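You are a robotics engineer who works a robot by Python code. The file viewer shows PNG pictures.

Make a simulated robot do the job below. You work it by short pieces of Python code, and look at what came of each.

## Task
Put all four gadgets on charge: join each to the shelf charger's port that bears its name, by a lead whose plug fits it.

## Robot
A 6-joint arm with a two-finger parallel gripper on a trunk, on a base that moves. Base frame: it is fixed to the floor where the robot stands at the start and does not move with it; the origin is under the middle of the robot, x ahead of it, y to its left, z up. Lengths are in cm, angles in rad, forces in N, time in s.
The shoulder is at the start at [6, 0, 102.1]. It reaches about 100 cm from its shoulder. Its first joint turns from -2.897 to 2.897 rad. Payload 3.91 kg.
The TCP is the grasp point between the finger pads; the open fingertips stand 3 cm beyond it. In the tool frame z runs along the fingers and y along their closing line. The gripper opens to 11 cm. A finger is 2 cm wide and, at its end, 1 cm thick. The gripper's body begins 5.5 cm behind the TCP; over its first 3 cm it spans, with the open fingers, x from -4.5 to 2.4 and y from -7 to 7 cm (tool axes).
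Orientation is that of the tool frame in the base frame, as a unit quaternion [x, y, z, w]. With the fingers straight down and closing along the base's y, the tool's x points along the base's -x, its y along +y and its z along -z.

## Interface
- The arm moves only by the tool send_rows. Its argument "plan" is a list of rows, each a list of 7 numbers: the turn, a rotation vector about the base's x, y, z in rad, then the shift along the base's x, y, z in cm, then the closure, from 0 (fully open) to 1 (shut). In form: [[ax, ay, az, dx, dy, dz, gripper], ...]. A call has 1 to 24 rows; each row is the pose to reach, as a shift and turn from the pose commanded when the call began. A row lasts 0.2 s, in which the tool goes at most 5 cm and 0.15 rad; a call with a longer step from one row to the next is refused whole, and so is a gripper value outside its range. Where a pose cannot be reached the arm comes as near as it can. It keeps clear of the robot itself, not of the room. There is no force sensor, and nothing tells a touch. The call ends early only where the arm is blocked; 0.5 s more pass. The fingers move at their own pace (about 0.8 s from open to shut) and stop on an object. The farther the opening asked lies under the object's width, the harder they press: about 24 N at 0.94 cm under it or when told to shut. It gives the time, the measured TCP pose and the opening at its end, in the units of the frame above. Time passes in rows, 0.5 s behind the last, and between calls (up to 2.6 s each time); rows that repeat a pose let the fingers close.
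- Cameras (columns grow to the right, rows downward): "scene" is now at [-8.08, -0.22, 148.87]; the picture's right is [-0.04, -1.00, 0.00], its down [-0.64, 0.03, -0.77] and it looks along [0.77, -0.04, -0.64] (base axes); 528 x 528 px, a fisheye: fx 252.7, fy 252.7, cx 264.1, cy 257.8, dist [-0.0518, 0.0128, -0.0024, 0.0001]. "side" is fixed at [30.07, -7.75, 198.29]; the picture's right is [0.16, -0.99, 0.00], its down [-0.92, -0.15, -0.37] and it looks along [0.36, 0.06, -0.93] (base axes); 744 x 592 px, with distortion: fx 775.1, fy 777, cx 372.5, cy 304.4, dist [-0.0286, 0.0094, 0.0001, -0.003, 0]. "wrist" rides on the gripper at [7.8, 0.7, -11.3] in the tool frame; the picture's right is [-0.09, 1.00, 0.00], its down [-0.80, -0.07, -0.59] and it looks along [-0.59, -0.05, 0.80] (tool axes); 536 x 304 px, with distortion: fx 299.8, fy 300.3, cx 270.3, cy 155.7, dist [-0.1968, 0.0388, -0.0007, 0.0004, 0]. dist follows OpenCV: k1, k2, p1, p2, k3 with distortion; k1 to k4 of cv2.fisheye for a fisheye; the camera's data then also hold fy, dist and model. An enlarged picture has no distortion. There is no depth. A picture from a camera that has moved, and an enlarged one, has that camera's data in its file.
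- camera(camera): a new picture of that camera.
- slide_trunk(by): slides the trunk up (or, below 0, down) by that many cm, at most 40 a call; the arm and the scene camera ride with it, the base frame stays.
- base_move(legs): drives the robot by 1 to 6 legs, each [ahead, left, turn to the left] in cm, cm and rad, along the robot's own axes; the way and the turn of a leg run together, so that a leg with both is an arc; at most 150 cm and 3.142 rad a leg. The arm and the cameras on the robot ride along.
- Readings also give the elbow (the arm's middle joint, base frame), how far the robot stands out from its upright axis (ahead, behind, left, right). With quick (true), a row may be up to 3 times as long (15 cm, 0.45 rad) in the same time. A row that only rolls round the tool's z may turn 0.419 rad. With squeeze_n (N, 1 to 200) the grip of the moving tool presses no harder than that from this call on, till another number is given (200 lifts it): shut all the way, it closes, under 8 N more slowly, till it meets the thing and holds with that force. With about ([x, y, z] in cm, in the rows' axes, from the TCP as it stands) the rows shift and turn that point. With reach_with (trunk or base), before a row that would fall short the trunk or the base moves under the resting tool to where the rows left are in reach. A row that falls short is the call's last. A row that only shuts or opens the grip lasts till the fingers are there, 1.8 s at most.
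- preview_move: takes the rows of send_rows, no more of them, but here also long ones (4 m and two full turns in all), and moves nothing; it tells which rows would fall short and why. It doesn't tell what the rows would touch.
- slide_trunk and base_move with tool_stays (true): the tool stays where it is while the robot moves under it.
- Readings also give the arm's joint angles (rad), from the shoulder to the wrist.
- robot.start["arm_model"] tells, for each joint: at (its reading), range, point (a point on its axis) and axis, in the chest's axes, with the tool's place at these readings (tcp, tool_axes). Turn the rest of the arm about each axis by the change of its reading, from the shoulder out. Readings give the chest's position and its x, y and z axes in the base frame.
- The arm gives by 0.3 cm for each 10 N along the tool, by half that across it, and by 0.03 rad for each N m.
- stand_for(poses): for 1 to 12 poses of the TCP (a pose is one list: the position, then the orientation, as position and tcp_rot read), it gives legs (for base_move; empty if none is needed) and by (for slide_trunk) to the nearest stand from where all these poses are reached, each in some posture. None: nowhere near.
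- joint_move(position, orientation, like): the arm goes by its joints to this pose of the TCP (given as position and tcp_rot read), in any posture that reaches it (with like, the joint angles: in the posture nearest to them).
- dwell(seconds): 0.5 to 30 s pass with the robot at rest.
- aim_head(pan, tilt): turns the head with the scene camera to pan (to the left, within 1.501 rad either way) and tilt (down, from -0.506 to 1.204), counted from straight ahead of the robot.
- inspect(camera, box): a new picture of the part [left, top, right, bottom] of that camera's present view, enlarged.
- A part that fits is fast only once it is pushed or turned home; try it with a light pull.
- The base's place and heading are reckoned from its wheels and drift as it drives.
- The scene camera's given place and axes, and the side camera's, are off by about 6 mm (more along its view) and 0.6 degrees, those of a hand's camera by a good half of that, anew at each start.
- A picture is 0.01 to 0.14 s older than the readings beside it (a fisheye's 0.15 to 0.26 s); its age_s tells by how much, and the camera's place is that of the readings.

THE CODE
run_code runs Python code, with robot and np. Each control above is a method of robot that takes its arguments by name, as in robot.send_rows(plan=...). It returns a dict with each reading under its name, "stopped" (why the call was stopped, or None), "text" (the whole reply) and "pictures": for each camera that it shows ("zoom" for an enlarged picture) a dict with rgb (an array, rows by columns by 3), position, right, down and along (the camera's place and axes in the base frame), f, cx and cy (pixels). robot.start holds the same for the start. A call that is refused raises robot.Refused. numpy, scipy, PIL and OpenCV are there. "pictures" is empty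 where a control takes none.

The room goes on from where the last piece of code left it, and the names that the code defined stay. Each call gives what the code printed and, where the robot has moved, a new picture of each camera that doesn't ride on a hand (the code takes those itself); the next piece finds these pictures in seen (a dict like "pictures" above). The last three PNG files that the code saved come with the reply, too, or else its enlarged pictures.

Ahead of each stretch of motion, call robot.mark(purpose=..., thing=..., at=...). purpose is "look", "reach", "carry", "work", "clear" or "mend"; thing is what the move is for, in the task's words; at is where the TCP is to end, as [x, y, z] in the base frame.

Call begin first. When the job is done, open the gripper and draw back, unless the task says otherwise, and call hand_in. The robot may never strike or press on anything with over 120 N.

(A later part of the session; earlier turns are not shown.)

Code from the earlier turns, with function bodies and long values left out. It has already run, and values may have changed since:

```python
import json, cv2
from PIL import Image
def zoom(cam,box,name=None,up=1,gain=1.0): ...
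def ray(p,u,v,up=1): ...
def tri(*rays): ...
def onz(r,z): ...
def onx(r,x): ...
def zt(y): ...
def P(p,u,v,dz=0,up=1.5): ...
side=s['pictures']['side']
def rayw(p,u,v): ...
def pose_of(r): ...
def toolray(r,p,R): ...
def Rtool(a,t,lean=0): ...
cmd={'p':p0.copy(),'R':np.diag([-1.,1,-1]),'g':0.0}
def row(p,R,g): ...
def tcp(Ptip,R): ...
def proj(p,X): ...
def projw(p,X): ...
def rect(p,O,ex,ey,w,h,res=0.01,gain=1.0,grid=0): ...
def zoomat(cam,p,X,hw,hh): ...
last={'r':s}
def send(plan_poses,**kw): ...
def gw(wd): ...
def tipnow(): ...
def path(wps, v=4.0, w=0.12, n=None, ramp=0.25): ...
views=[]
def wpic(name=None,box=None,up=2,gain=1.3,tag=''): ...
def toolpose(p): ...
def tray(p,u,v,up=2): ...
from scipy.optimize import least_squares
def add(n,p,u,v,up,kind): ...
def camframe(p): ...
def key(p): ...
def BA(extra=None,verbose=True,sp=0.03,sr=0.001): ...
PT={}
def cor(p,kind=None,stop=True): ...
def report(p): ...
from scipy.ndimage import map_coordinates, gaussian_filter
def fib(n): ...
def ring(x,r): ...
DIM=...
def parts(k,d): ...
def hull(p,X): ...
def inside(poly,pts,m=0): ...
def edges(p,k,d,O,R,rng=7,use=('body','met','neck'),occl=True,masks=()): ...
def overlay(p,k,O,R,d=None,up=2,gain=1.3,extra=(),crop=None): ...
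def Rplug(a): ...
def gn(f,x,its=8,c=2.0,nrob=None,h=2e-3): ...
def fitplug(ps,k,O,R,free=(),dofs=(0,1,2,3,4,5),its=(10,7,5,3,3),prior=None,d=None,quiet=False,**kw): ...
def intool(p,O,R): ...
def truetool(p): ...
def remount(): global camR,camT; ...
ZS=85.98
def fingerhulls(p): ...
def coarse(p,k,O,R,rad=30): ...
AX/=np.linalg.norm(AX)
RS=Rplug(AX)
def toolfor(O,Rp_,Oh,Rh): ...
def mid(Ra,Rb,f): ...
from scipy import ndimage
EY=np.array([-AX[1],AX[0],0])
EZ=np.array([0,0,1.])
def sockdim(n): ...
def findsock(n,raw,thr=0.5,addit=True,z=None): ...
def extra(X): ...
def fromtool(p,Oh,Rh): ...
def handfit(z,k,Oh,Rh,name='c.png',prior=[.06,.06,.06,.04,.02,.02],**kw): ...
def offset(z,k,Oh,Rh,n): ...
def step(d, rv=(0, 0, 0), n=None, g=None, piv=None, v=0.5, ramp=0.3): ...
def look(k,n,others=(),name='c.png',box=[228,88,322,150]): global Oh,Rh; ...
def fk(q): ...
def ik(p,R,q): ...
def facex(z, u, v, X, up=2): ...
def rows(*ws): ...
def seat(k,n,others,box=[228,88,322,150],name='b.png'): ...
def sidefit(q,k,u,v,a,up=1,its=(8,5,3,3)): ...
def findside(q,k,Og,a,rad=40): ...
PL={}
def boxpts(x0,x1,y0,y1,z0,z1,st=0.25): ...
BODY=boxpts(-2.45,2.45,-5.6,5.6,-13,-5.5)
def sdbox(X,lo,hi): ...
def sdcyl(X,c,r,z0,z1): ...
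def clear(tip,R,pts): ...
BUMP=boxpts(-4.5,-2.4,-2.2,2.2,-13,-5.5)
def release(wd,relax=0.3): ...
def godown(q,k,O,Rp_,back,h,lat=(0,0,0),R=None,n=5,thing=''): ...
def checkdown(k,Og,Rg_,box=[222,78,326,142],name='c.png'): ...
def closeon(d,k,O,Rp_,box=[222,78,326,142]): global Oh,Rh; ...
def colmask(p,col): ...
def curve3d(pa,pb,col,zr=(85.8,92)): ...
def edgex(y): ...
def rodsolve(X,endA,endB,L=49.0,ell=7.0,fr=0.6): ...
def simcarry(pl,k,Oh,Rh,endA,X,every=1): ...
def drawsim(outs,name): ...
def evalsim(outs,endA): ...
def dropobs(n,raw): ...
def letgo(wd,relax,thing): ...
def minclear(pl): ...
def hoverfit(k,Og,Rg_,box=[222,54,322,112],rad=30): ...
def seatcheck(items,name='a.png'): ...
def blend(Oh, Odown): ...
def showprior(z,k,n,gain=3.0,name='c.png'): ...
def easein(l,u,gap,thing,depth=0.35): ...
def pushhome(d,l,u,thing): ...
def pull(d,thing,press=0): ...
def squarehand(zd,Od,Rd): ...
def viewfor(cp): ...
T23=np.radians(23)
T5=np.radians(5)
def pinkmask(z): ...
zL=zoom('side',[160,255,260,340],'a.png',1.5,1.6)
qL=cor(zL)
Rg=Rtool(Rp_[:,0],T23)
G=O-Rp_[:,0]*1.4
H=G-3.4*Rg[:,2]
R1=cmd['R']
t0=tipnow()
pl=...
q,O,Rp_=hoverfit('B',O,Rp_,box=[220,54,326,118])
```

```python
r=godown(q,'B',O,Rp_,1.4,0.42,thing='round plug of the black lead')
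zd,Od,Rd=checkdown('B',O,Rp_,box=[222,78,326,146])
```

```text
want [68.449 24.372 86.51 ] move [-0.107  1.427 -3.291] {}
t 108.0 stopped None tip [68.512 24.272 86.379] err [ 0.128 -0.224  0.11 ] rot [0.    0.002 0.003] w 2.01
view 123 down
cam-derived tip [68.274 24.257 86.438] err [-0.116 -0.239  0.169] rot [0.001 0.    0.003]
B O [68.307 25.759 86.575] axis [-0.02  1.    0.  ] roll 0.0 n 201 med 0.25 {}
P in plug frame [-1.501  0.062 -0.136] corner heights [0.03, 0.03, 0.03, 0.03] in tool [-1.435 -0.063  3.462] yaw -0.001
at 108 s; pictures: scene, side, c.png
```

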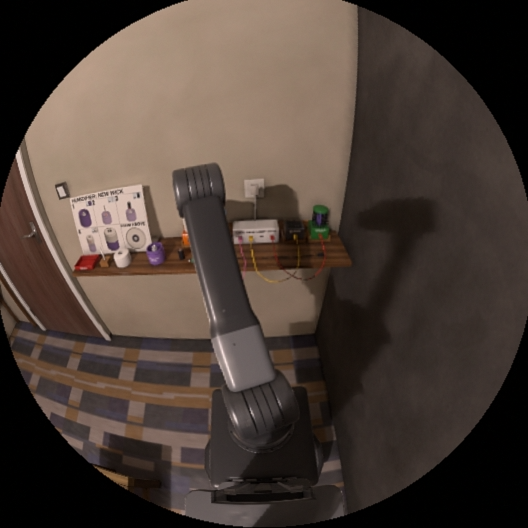

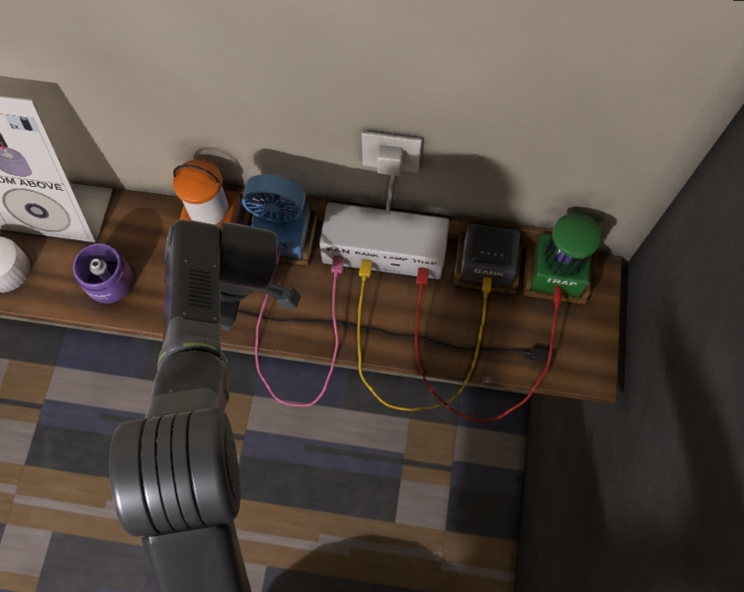

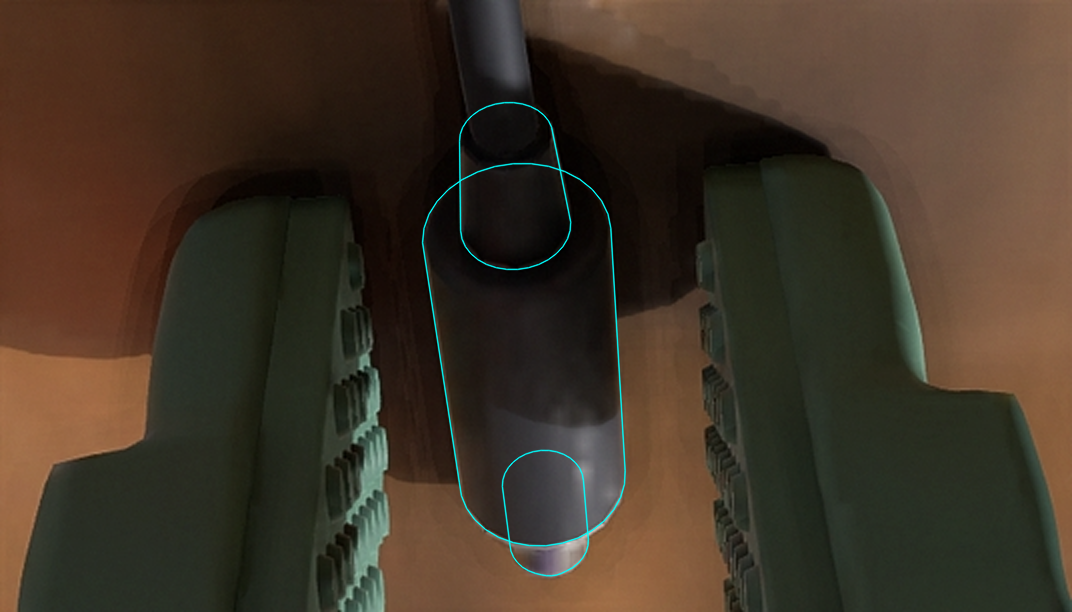

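```python
send([(cmd['p'],cmd['R'],1.0)])
Oh,Rh=squarehand(zd,Od,Rd);print(Oh)
assert 0.85<last['r']['width']<1.15
tp,Rt=toolfor(PT['gLAMP']-AX*(0.85+1.25),RS,Oh,Rh);R1=cmd['R'];t0=tipnow()
pl=path([(t0+[0.3,-0.3,2.0],R1,1),((71.2,24.6,89.4),mid(R1,Rt,0.5),1),((73.5,26.15,89.45),mid(R1,Rt,0.95),1),(tp,Rt,1)],v=1.8,w=0.13,ramp=0.15)
print(len(pl),minclear(pl),clear(tp+AX*2.3,Rt,np.r_[BODY,BUMP]),min(np.hypot(*((a+3*b[:,2])[:2]-[70.6,29.6])) for a,b,c in pl))
robot.mark(purpose='carry',thing='round plug of the black lead to the LAMP socket',at=list(tcp(tp,Rt)))
r=send(pl)
z,a,b,e,rv=look('B','gLAMP',('gLAMP',),box=[224,88,324,168]);showprior(z,'B','gLAMP',name='a.png')
```

```text
t 108.8 stopped None tip [68.412 24.322 86.409] err [ 0.028 -0.174  0.14 ] rot [0.    0.002 0.003] w 0.94
[-1.435  0.01   3.462]
16 9 {'lamp': 1.0} 4.380542525358961
t 112.3 stopped None tip [75.065 26.308 89.485] err [ 0.081 -0.107  0.089] rot [-0.002  0.004  0.004] w 0.94
view 124 look gLAMP
cam-derived tip [75.029 26.383 89.504] err [ 0.036 -0.035  0.103] rot [-0.004  0.003  0.004]
gLAMP off [ 0.    -0.008 -0.008] size [0.653 0.653]
stop corr [ 0.004  0.007  0.007  0.    -0.     0.   ]
view 125 plug gLAMP
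B O [76.568 26.423 89.629] axis [1.    0.022 0.008] roll -0.022 n 96 med 0.35 {}
in hand [-1.458 -0.001  3.489] turn [-0.019 -0.011  0.001] tip moved [ 0.032 -0.01  -0.007]
tip - socket (along, left, up) [-1.207 -0.018  0.099] roll,pitch,yaw [-0.003  0.003  0.004]
tip - socket (along, left, up) [-1.176 -0.028  0.092] roll,pitch,yaw [-0.022 -0.008  0.006]
at 112 s; pictures: scene, side, c.png, b.png, a.png
```

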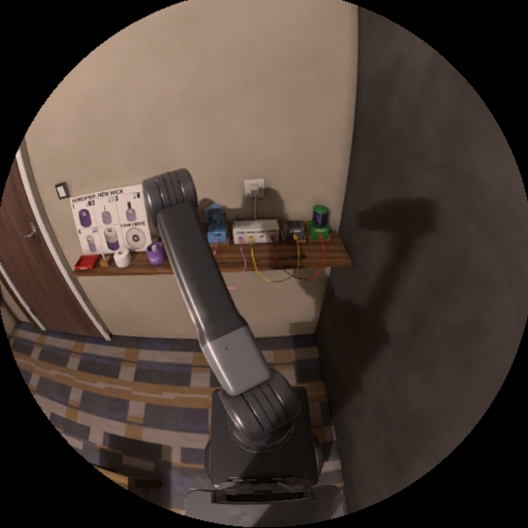

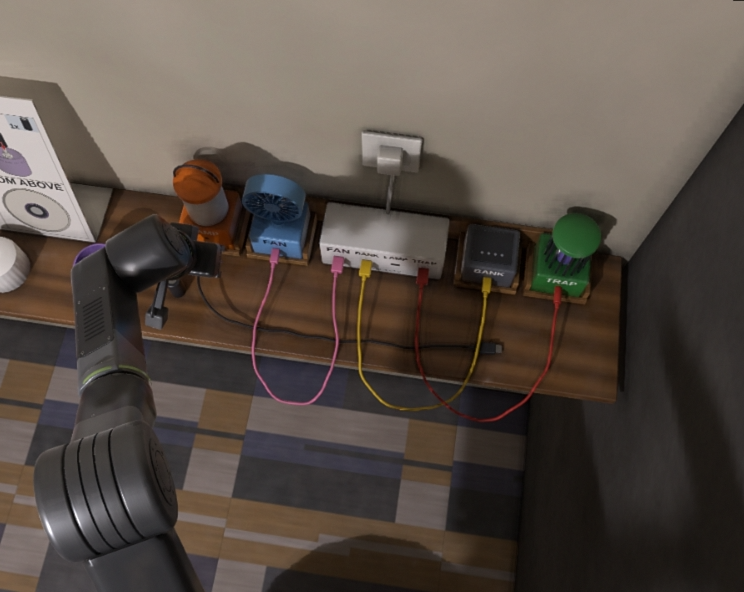

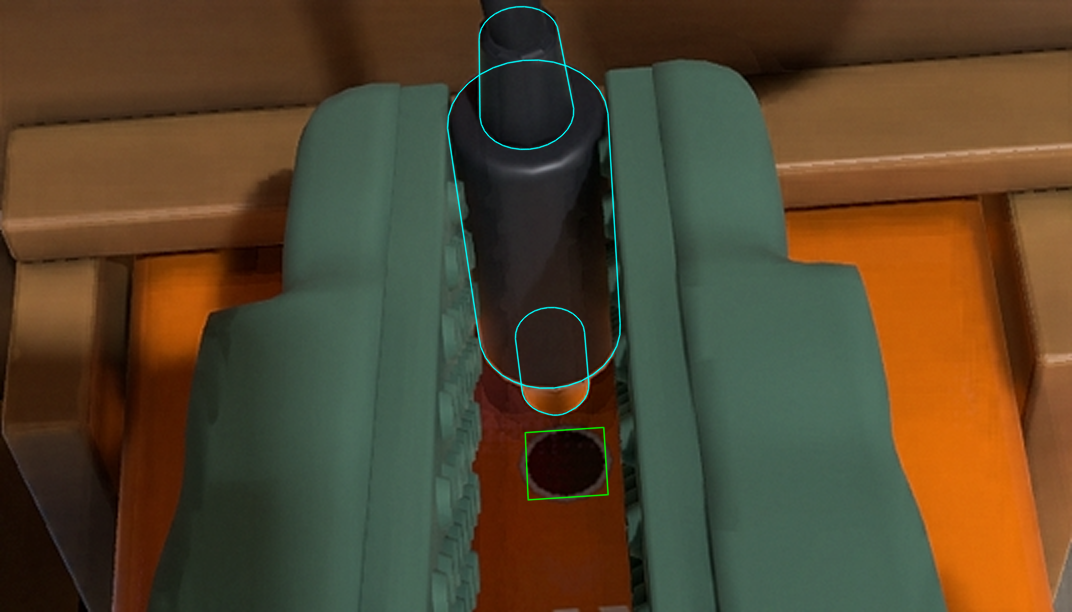

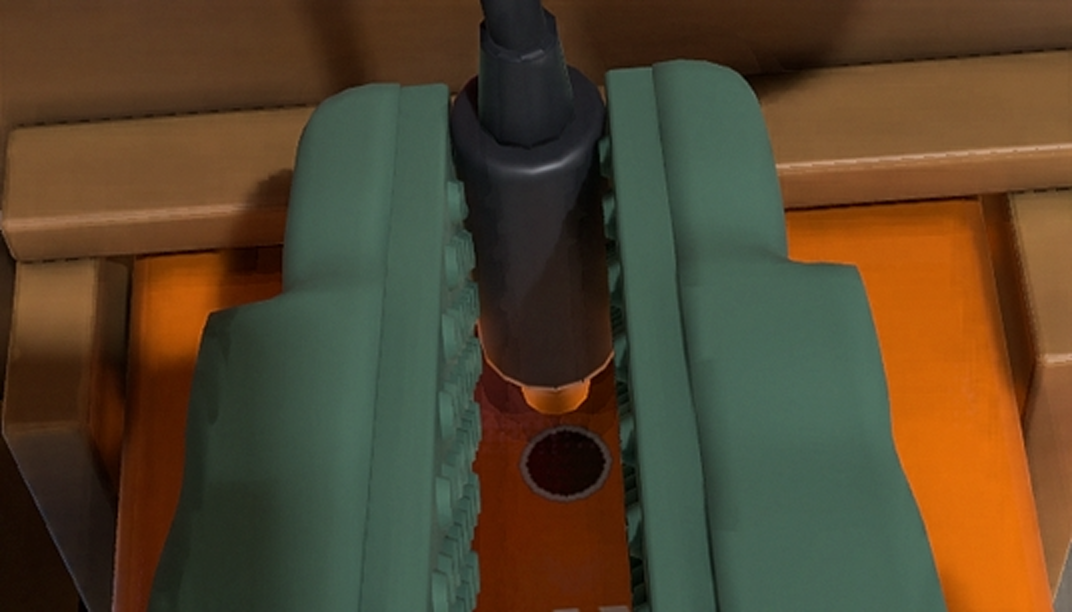

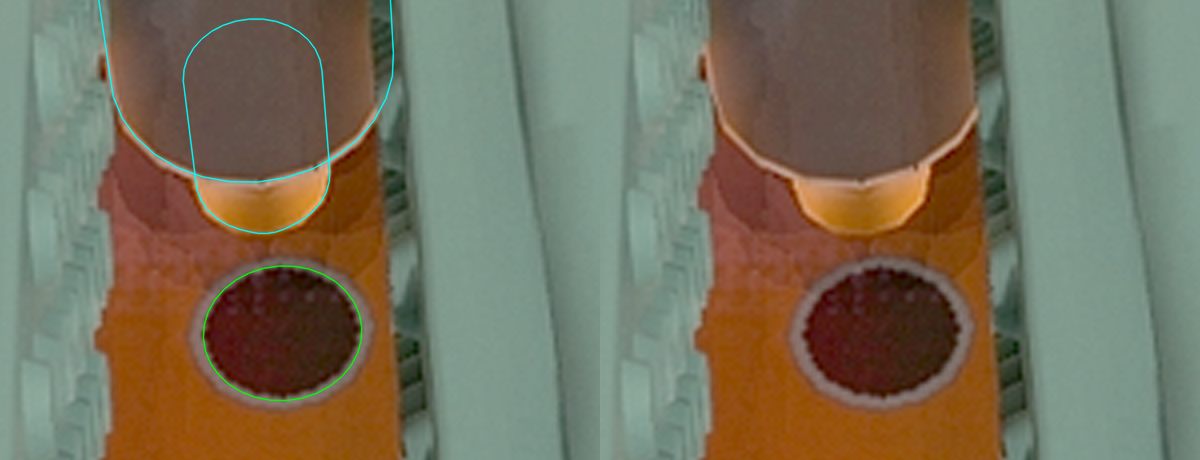

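```python
thing='black round plug into the lamp'
w=step((0.9,0.0,-0.06))
robot.mark(purpose='carry',thing=thing,at=list(tcp(w[0],w[1])))
r=send(path([w],n=3,ramp=0.35))
z=seat('B','gLAMP',(),box=[228,100,322,160]); showprior(z,'B','gLAMP')
```

```text
t 113.3 stopped None tip [75.875 26.237 89.455] err [-0.009 -0.182  0.119] rot [-0.003  0.004 -0.005] w 0.94
view 126 seat gLAMP
cam-derived tip [75.992 26.399 89.52 ] err [ 0.099 -0.034  0.18 ] rot [-0.004  0.003 -0.005]
view 127 seat gLAMP
tip - socket (along, left, up) [-0.25  -0.048  0.106] roll,pitch,yaw [-0.004  0.003 -0.005]
at 113 s; pictures: scene, side, b.png, c.png
```

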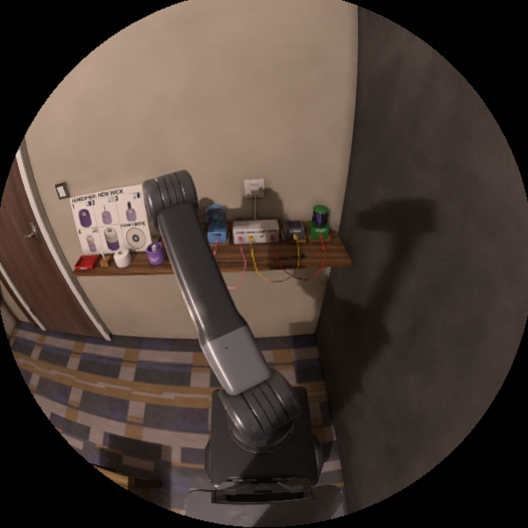

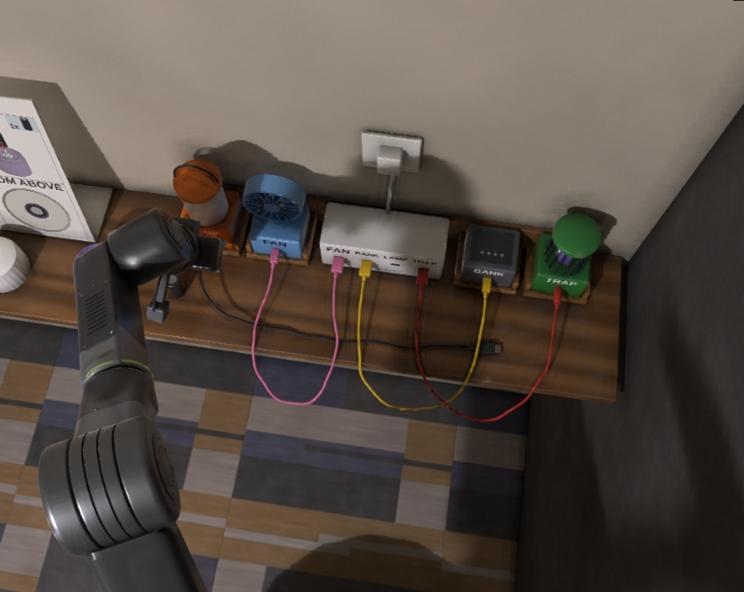

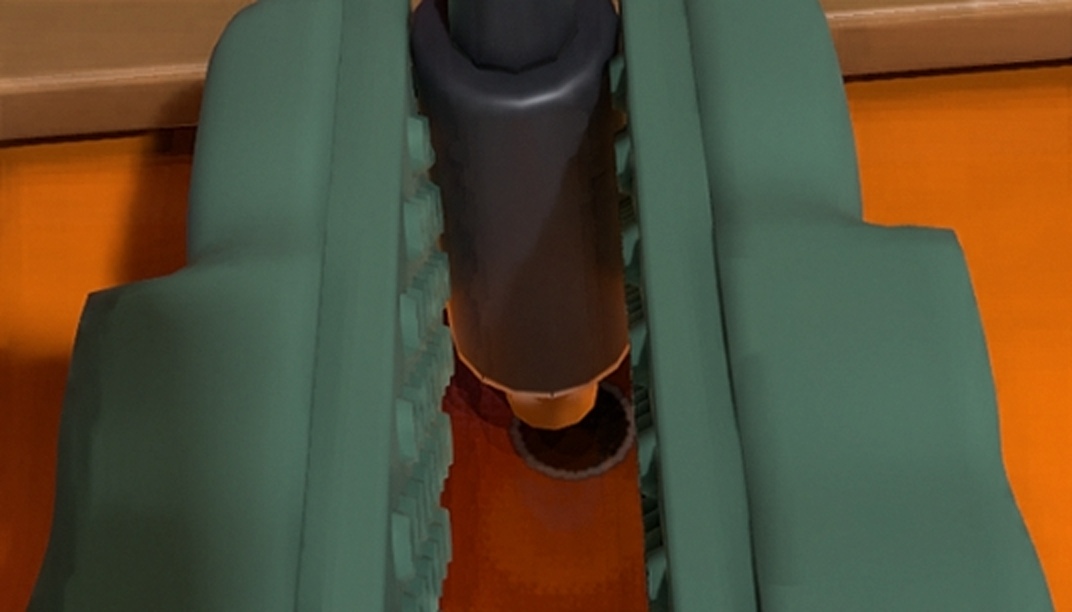

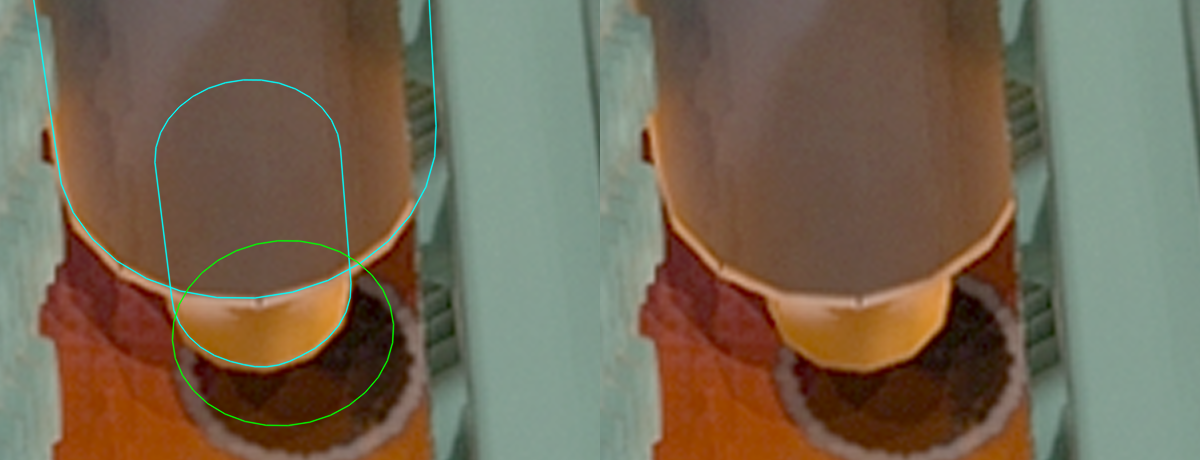

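```python
print(sockdim('gLAMP'),DIM['B'])
q=cor(z)
im=rect(q,PT['gLAMP'],EY,-EZ,1.6,1.6,0.002,2.0) if False else None
```

```text
(0.68, 0.68) {'L': 2.6, 'W': 1.1, 'H': 1.1, 'r': 0.08, 'ml': 0.85, 'mw': 0.54, 'mh': 0.55, 'ch': 0.09, 'cl': 0.15, 'nl': 0.75, 'n0': 0.26, 'n1': 0.32}
at 113 s; pictures: none, as the robot has not moved
```

```python
q=cor(z);rs=0.002
im=rect(q,PT['gLAMP'],EY,-EZ,1.6,1.6,rs,1.0);im=(255*(im/255.)**0.55).astype(np.uint8)
# ring fit (bright ridge) on visible arc
g=gaussian_filter(im[...,2].astype(float),4)
cx_,cy_=400+27,400-60;pts=[]
for th in np.radians(np.arange(-190,30,6)):
    tt=np.arange(140,215,1.);pr=map_coordinates(g,[cy_+tt*np.sin(th),cx_+tt*np.cos(th)],order=1);t_=tt[pr.argmax()];pts.append((cx_+t_*np.cos(th),cy_+t_*np.sin(th)))
pts=np.array(pts);sol=least_squares(lambda x:np.hypot(pts[:,0]-x[0],pts[:,1]-x[1])-x[2],[cx_,cy_,175],loss='cauchy');print((sol.x-[400,400,0])*rs)
for p_ in pts: cv2.circle(im,(int(p_[0]),int(p_[1])),2,(0,255,0),-1)
cv2.circle(im,(400,400),170,(0,255,255),1)
Image.fromarray(im).save('a.png')
v=PT['gLAMP']-q['position'];print('ray',RS.T@v/np.linalg.norm(v))
```

```text
[ 0.058 -0.122  0.354]
ray [ 0.833 -0.023 -0.553]
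at 113 s; pictures: a.png
```

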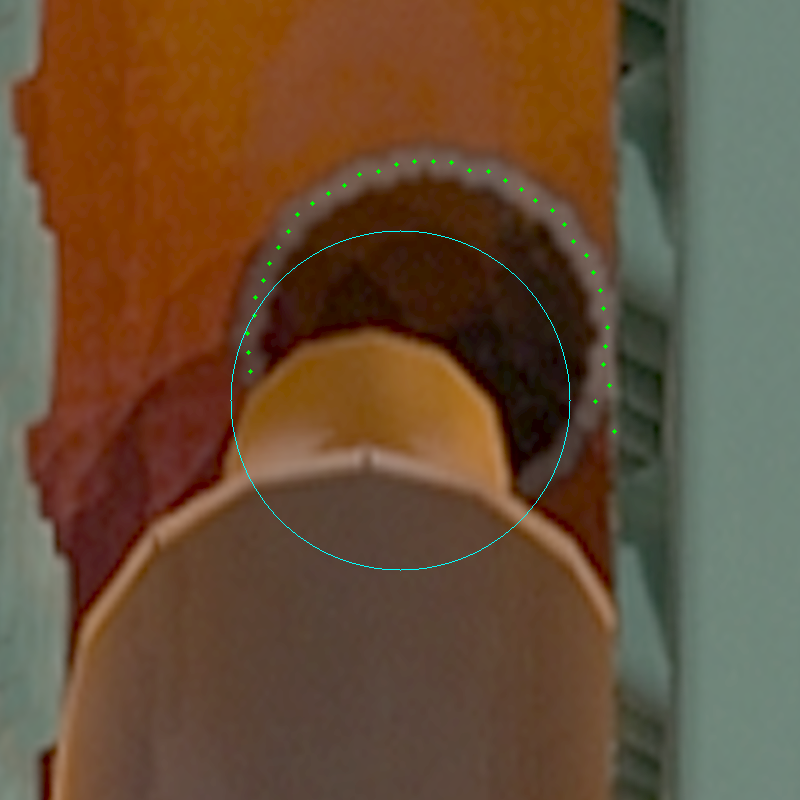

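```python
r=easein(0.085,-0.01,0.28,thing,depth=0.38)
z=seat('B','gLAMP',(),box=[228,100,322,160]); showprior(z,'B','gLAMP')
```

```text
t 114.2 stopped None tip [76.539 26.325 89.503] err [ 0.003 -0.178  0.179] rot [-0.007  0.005 -0.006] w 0.94
view 128 seat gLAMP
cam-derived tip [76.434 26.498 89.464] err [-0.118 -0.031  0.134] rot [-0.005  0.007 -0.006]
view 129 seat gLAMP
tip - socket (along, left, up) [0.194 0.041 0.041] roll,pitch,yaw [-0.005  0.007 -0.006]
at 114 s; pictures: scene, side, b.png, c.png
```

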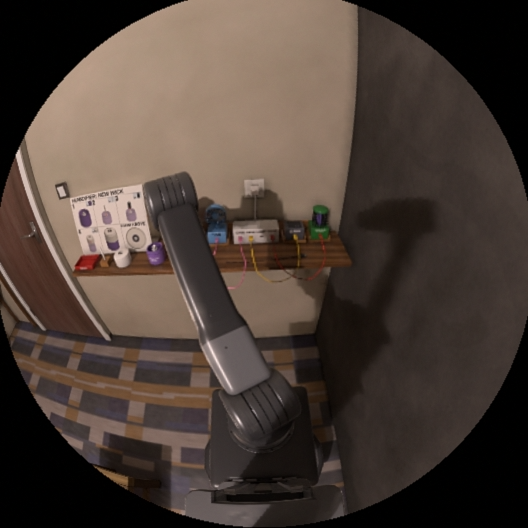

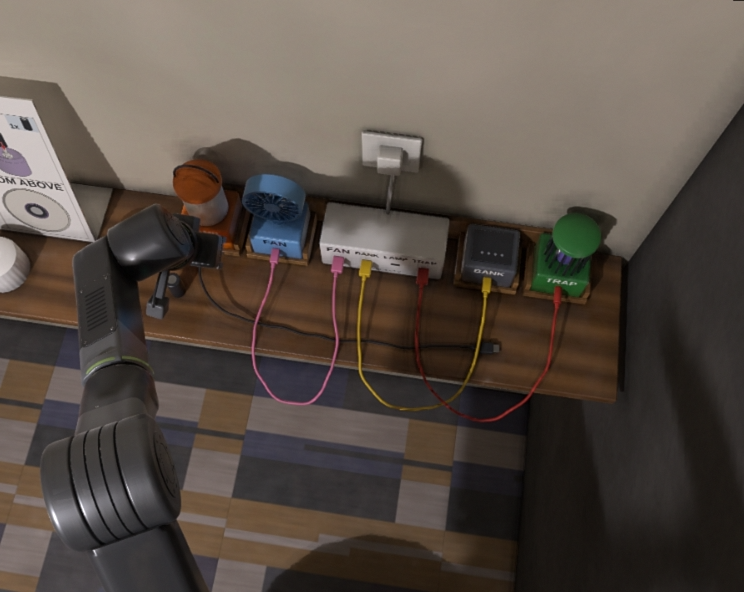

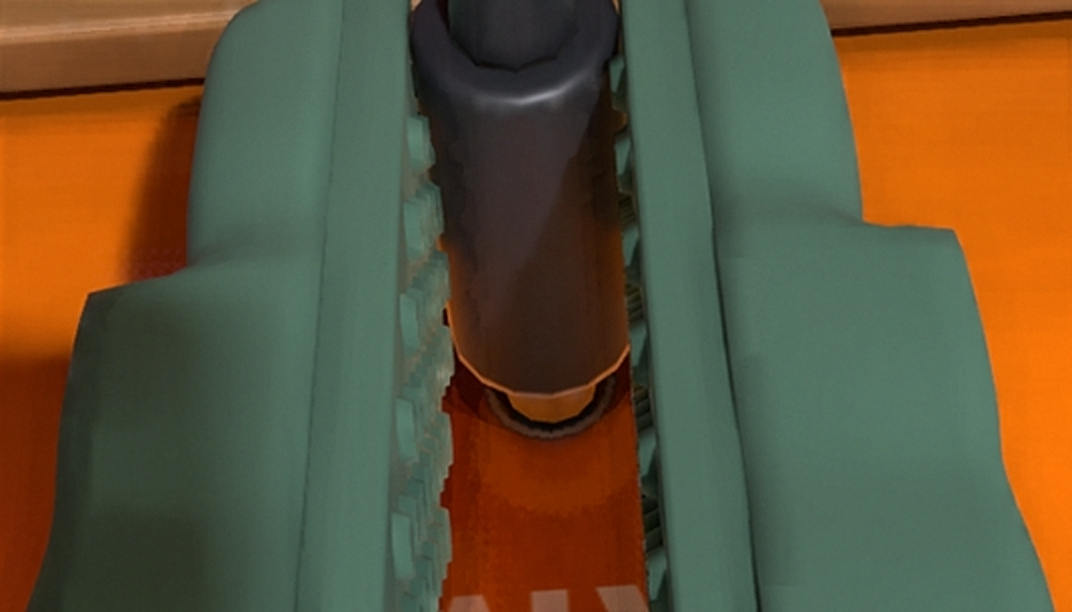

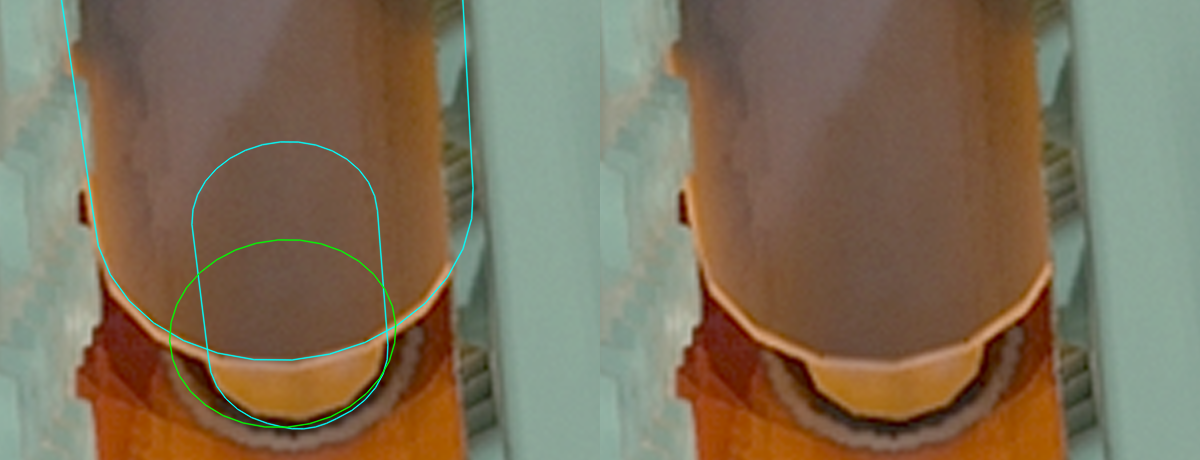

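```python
r=pushhome(1.1,0,0,thing)
z=seat('B','gLAMP',(),box=[228,100,322,160]); showprior(z,'B','gLAMP')
```

```text
t 114.9 stopped None tip [77.229 26.471 89.357] err [-0.367 -0.056  0.049] rot [-0.005  0.02  -0.005] w 0.94
view 130 seat gLAMP
cam-derived tip [77.125 26.49  89.374] err [-0.527 -0.056  0.043] rot [-0.006  0.02  -0.006]
view 131 seat gLAMP
tip - socket (along, left, up) [ 0.886  0.023 -0.081] roll,pitch,yaw [-0.006  0.02  -0.006]
at 115 s; pictures: scene, side, b.png, c.png
```

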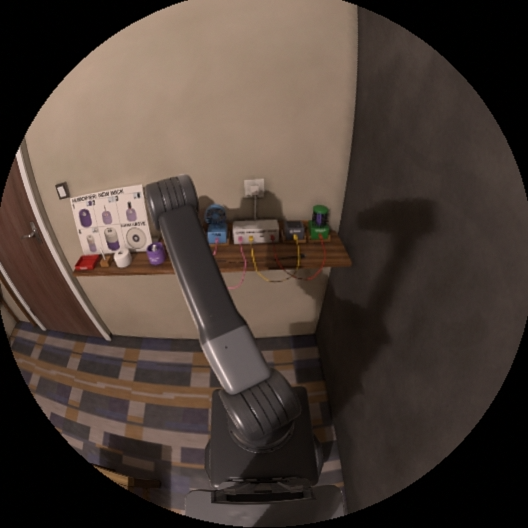

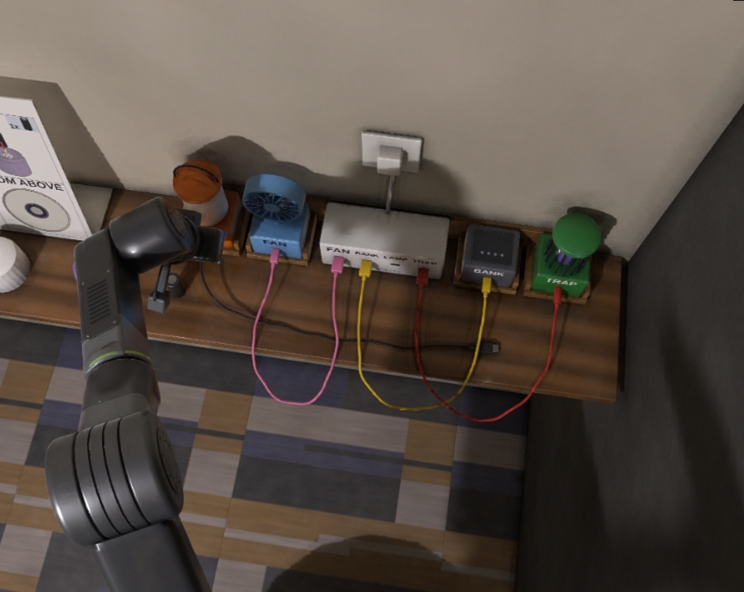

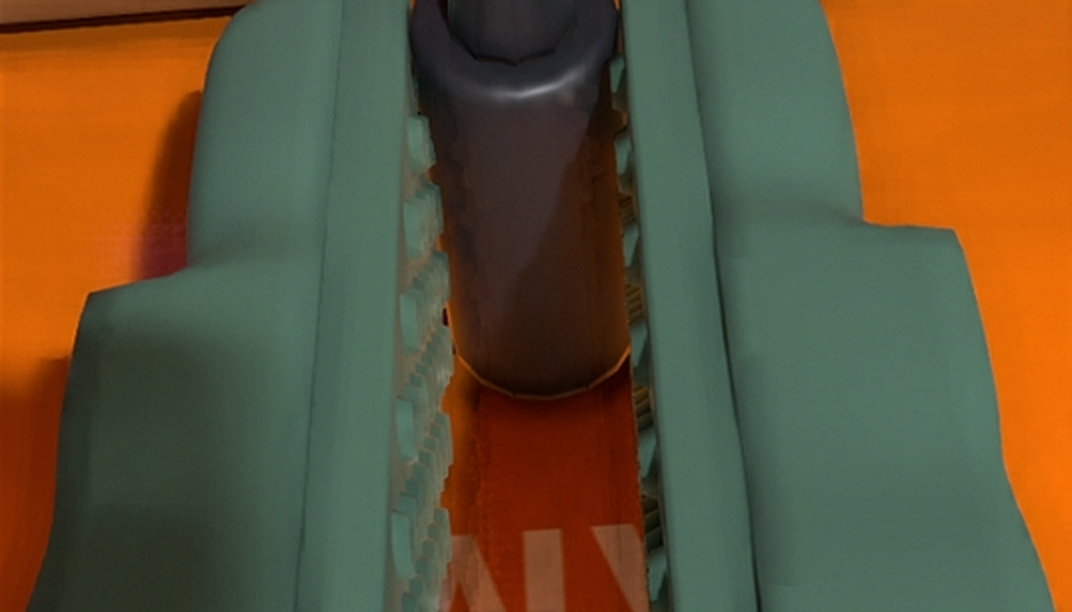

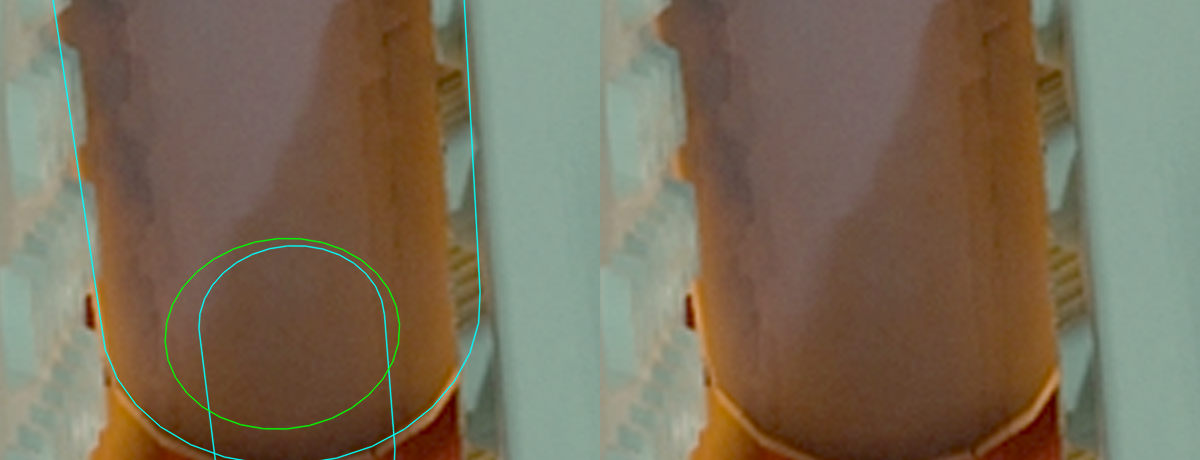

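```python
r=pull(0.82,thing,press=0.15)
z=seat('B','gLAMP',(),box=[228,100,322,160]); showprior(z,'B','gLAMP')
```

```text
t 115.8 stopped None tip [77.255 26.474 89.34 ] err [ 0.423 -0.053  0.009] rot [-0.001 -0.    -0.002] w 0.94
view 132 seat gLAMP
cam-derived tip [77.114 26.577 89.409] err [0.282 0.044 0.078] rot [-0.002  0.    -0.003]
view 133 seat gLAMP
tip - socket (along, left, up) [0.874 0.116 0.001] roll,pitch,yaw [-0.002  0.    -0.003]
at 116 s; pictures: scene, side, b.png, c.png
```

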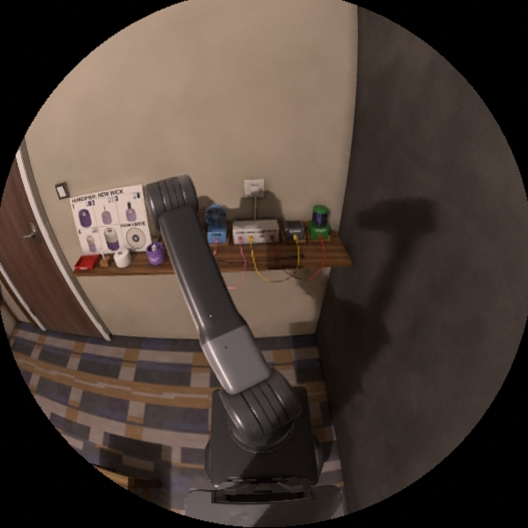

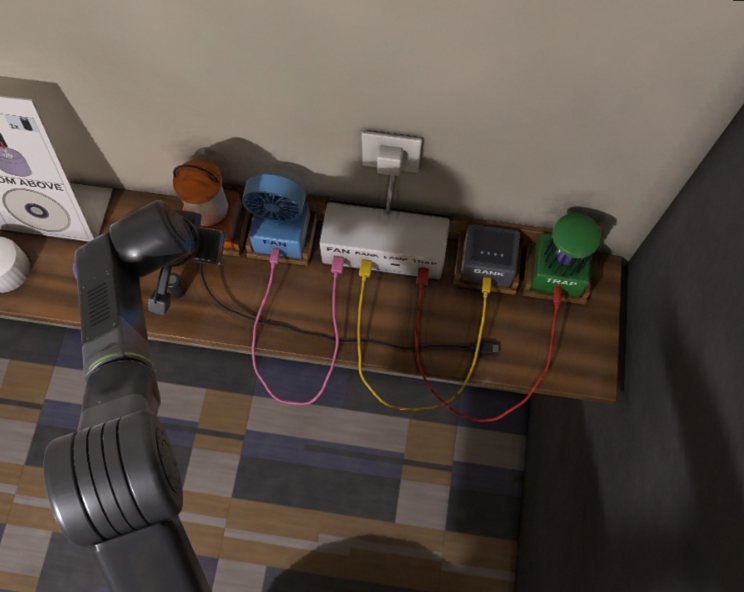

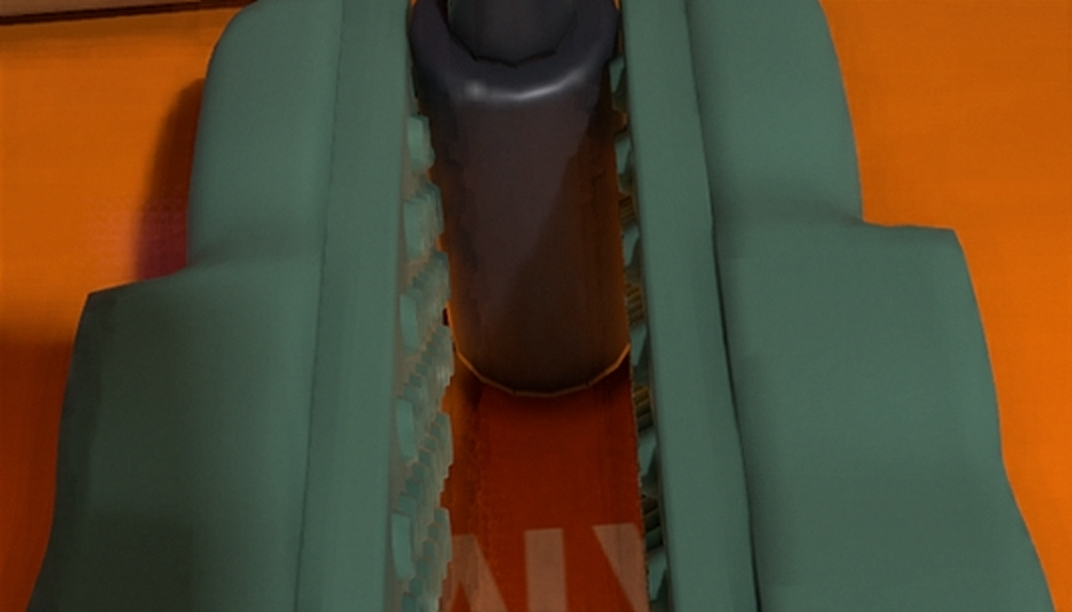

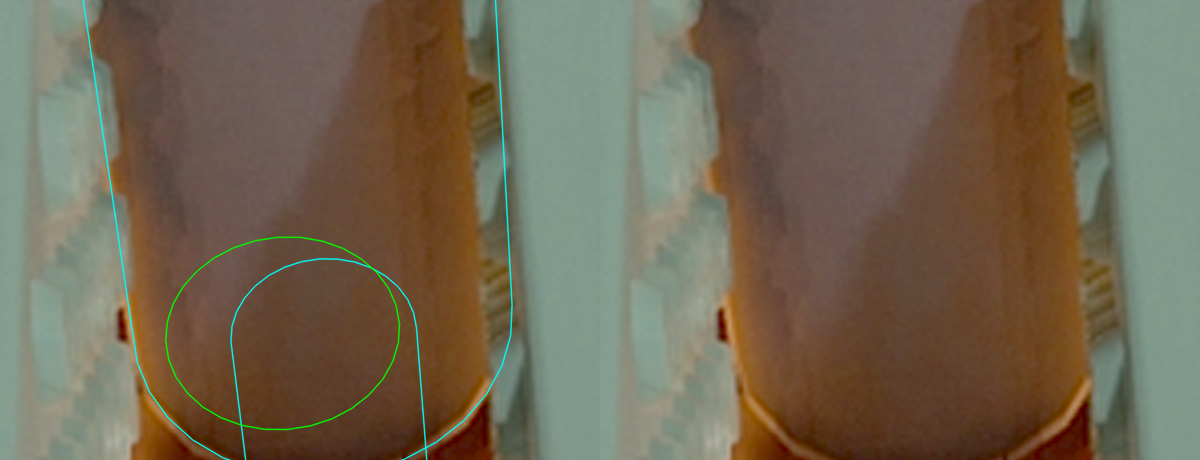

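```python
zs_=zoom('side',[430,297,554,396],'a.png',1,1.6)
qs=cor(zs_)
Og=onz((qs['position'],ray(cor(side),496,348)[1]),ZS+0.4) if 'ray' in globals() else None
print(Og,DIM['A'])
Ob,Rb=findside(qs,'A',Og,np.array([0,-1.,0]),rad=30)
Image.fromarray(overlay(qs,'A',Ob,Rb,up=1,gain=1.8)).save('b.png')
zw=zoom('side',[190,230,520,440],'c.png',1,1.4)
```

```text
[ 69.245 -20.308  86.38 ] {'L': 2.6, 'W': 1.7, 'H': 0.9, 'r': 0.205, 'ml': 0.85, 'mw': 1.2, 'mh': 0.44, 'ch': 0.06, 'cl': 0.15, 'nl': 0.75, 'n0': 0.26, 'n1': 0.32}
A O [ 69.069 -19.818  86.43 ] axis [ 0.022 -1.     0.   ] roll 0.0 n 134 med 0.86 {}
at 116 s; pictures: a.png, b.png, c.png
```

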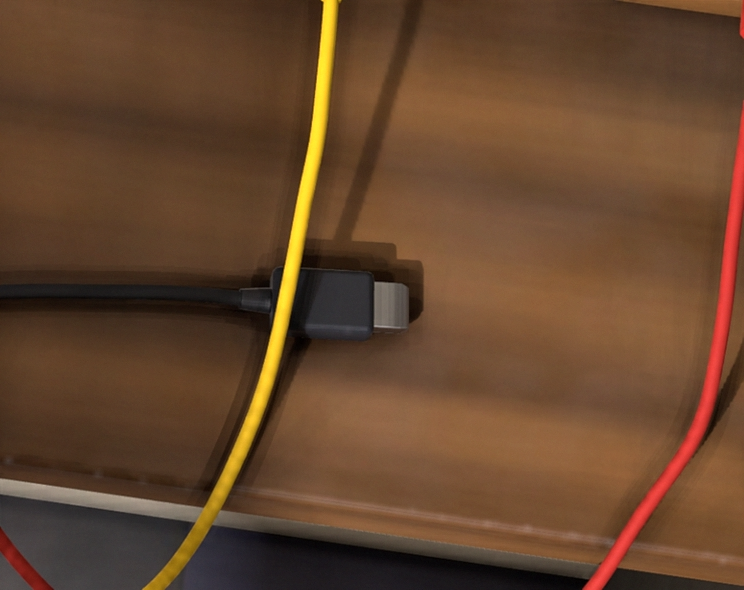

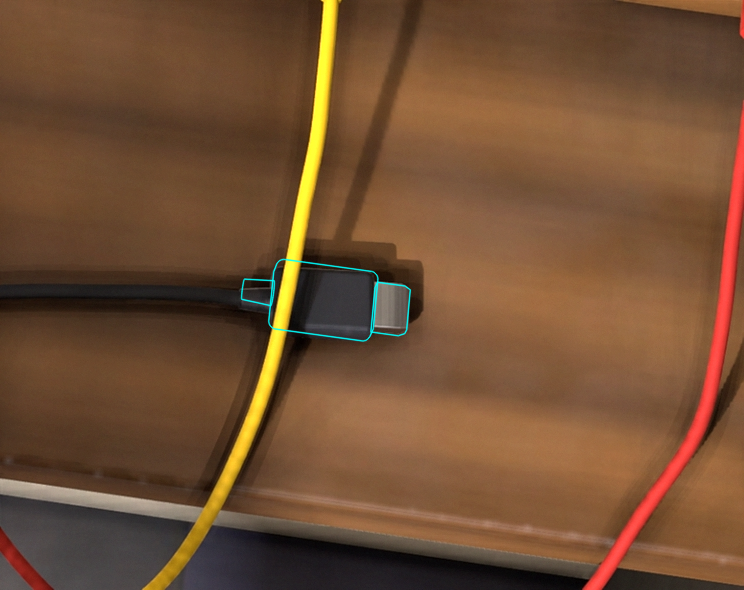

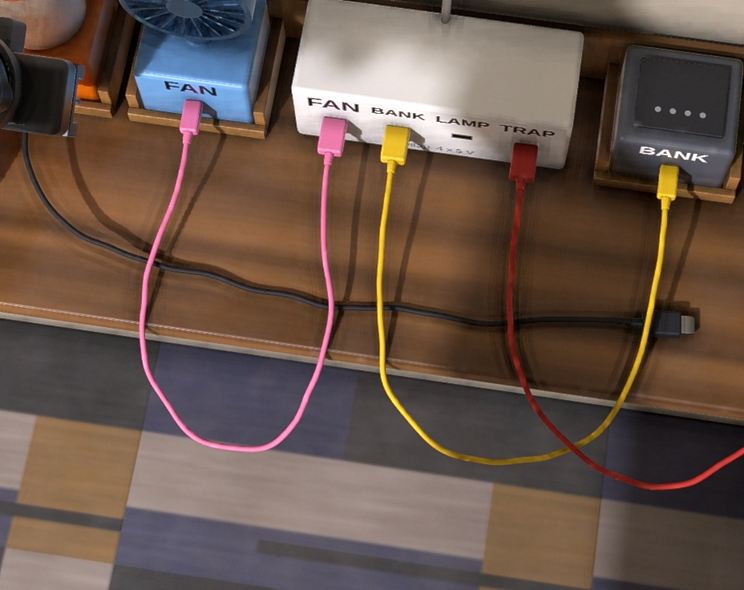

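```python
def ymask(z,it=9):
    m=ndimage.binary_opening(colmask(z,'yel'),iterations=2);m=ndimage.binary_dilation(m,iterations=it)
    cs,_=cv2.findContours(m.astype(np.uint8),cv2.RETR_EXTERNAL,cv2.CHAIN_APPROX_SIMPLE);return [c[:,0] for c in cs if len(c)>3]
Ob,Rb,_=fitplug([qs],'A',Ob,Rplug(np.array([0.12,-0.993,0])),dofs=(0,1,5),its=(6,4,3,3),masks=ymask(zs_,6))
Image.fromarray(overlay(qs,'A',Ob,Rb,up=1,gain=1.8)).save('b.png')
```

```text
A O [ 69.07  -19.784  86.43 ] axis [ 0.099 -0.995  0.   ] roll 0.0 n 149 med 0.34 {}
at 116 s; pictures: b.png
```

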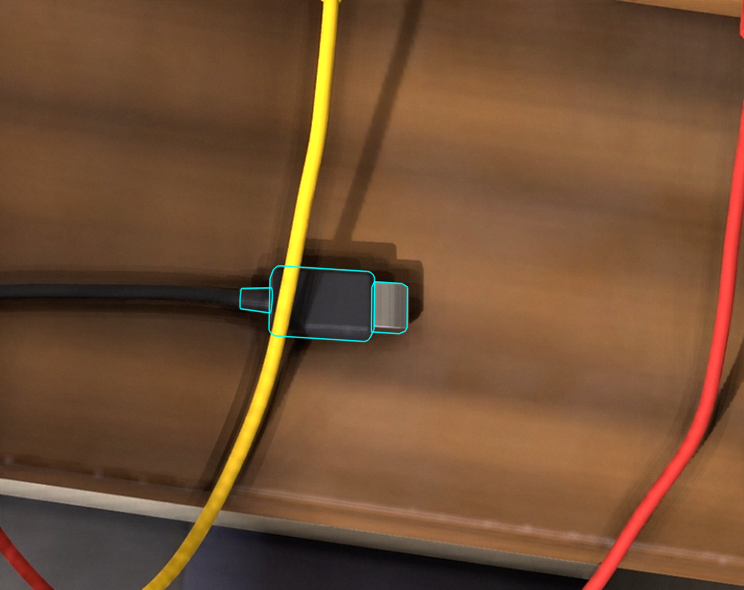

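```python
sc=seen['scene'];u,v=projw(cor(sc),np.array([69,-15,87.])).ravel() if False else (296,255)
zsc=zoom('scene',[252,212,340,300],'a.png',1,1.6)
zsd=zoom('side',[400,280,540,392],None)
Y=curve3d(zsd,zsc,'yel');Rr=curve3d(zsd,zsc,'red')
for nm,C,yr in(('yel',Y,(-20,-12)),('red',Rr,(-11,-5))):
    C=C[(C[:,1]>yr[0])&(C[:,1]<yr[1])]
    for x in np.arange(63,76,1.5):
        m=np.abs(C[:,0]-x)<0.6
        if m.sum(): print(nm,x,np.round(np.median(C[m],0),2),m.sum())
```

```text
yel 63.0 [ 62.87 -16.38  89.76] 33
yel 64.5 [ 64.6  -16.87  88.58] 16
yel 66.0 [ 65.97 -17.19  87.42] 14
yel 67.5 [ 67.29 -17.4   87.27] 17
yel 69.0 [ 68.91 -17.48  88.08] 17
yel 70.5 [ 70.42 -17.53  88.35] 28
yel 72.0 [ 72.08 -17.63  88.77] 21
yel 73.5 [ 73.47 -17.62  89.03] 38
yel 75.0 [ 74.82 -17.57  89.28] 37
red 63.0 [ 62.96 -10.19  86.01] 27
red 64.5 [64.42 -9.31 86.61] 28
red 66.0 [66.14 -8.59 87.21] 45
red 67.5 [67.56 -8.29 87.65] 54
red 69.0 [68.97 -8.07 88.08] 55
red 70.5 [70.68 -7.93 88.53] 50
red 72.0 [71.96 -7.82 88.98] 57
red 73.5 [73.53 -7.8  89.43] 55
red 75.0 [74.55 -7.73 91.59] 45
at 116 s; pictures: a.png
```

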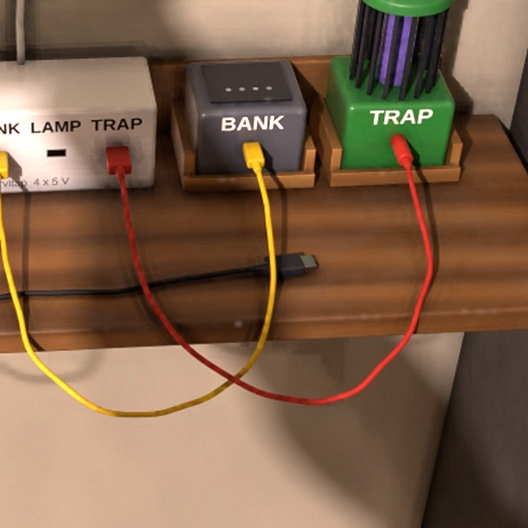

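```python
r=letgo(2.3,0.3,thing)
Rg=Rtool(Rb[:,0],T5);R0=cmd['R'].copy();t0=tipnow()
H=Ob-Rb[:,0]*4.1;H[2]=ZS+4.3
wps=[(t0-4.5*R0[:,2]+[0,-0.1,0],R0,gw(2.3)),(np.array([72.0,19.5,96.5]),mid(R0,Rg,0.14),gw(2.6)),(np.array([68.8,-7.5,95.0]),mid(R0,Rg,0.88),gw(3.0)),(H,Rg,gw(3.0))]
pl=path(wps,v=4.2,w=0.135)
print(len(pl),minclear(pl));print(np.round([a+3*b[:,2] for a,b,c in pl],1))
```

```text
t 116.7 stopped None tip [77.34  26.532 89.268] err [ 0.213  0.012 -0.061] rot [-0.005  0.002 -0.003] w 2.37
19 1.32
[[ 77.   26.5  89.8]
 [ 76.5  26.5  91.2]
 [ 75.6  26.4  93. ]
 [ 74.4  25.4  94.7]
 [ 72.6  21.7  96.2]
 [ 71.7  18.1  96.5]
 [ 71.1  14.9  96.5]
 [ 70.6  11.8  96.4]
 [ 70.1   8.8  96.3]
 [ 69.7   5.8  96.1]
 [ 69.4   2.8  96. ]
 [ 69.1  -0.3  95.7]
 [ 69.   -3.4  95.4]
 [ 68.8  -6.7  95.1]
 [ 68.7  -9.8  94.3]
 [ 68.7 -12.4  92.7]
 [ 68.7 -14.2  91.3]
 [ 68.7 -15.3  90.5]
 [ 68.7 -15.7  90.3]]
at 117 s; pictures: scene, side
```

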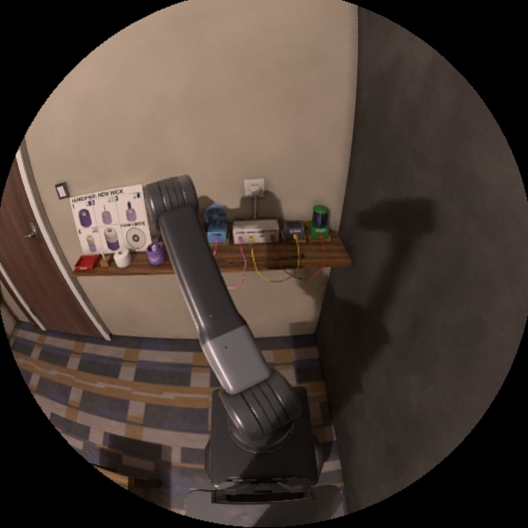

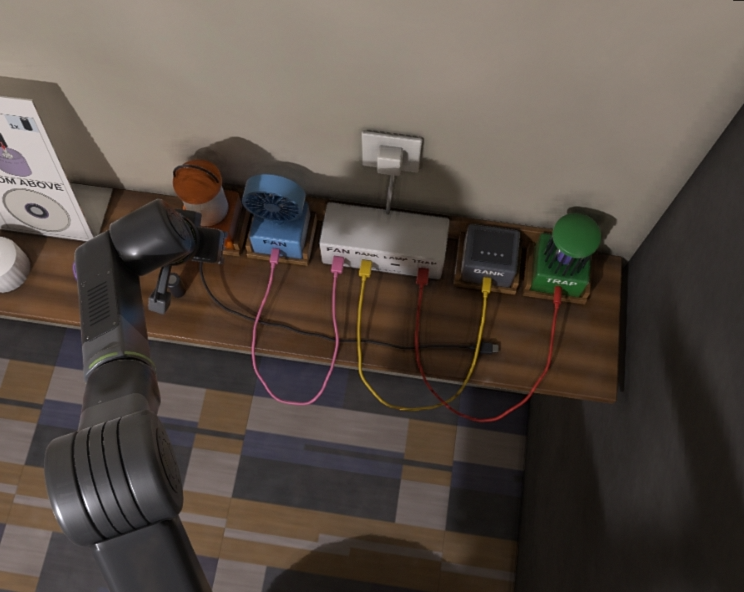

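```python
thing='black large plug (lamp lead)'
robot.mark(purpose='reach',thing=thing,at=list(tcp(H,Rg)))
r=send(pl)
z=wpic(None,[222,84,326,146],tag='hover');z['r']=last['r'];report(z);q=cor(z)
O=coarse(q,'A',Ob,Rb,30);O,R,_=fitplug([q],'A',O,Rb,dofs=(0,1,2,5),its=(6,4,3,3,2.5),masks=ymask(z))
Image.fromarray(overlay(q,'A',O,R)).save('c.png');wpic('a.png',tag='hover raw');
```

```text
t 121.0 stopped None tip [ 68.841 -15.9    90.182] err [ 0.173 -0.185 -0.099] rot [-0.003 -0.001  0.004] w 3.0
view 134 hover
cam-derived tip [ 68.847 -15.809  90.314] err [ 0.183 -0.104  0.034] rot [-0.004 -0.002  0.003]
A O [ 69.087 -19.824  86.43 ] axis [ 0.099 -0.995  0.   ] roll 0.0 n 244 med 0.24 {}
view 135 hover raw
at 121 s; pictures: scene, side, c.png, a.png
```

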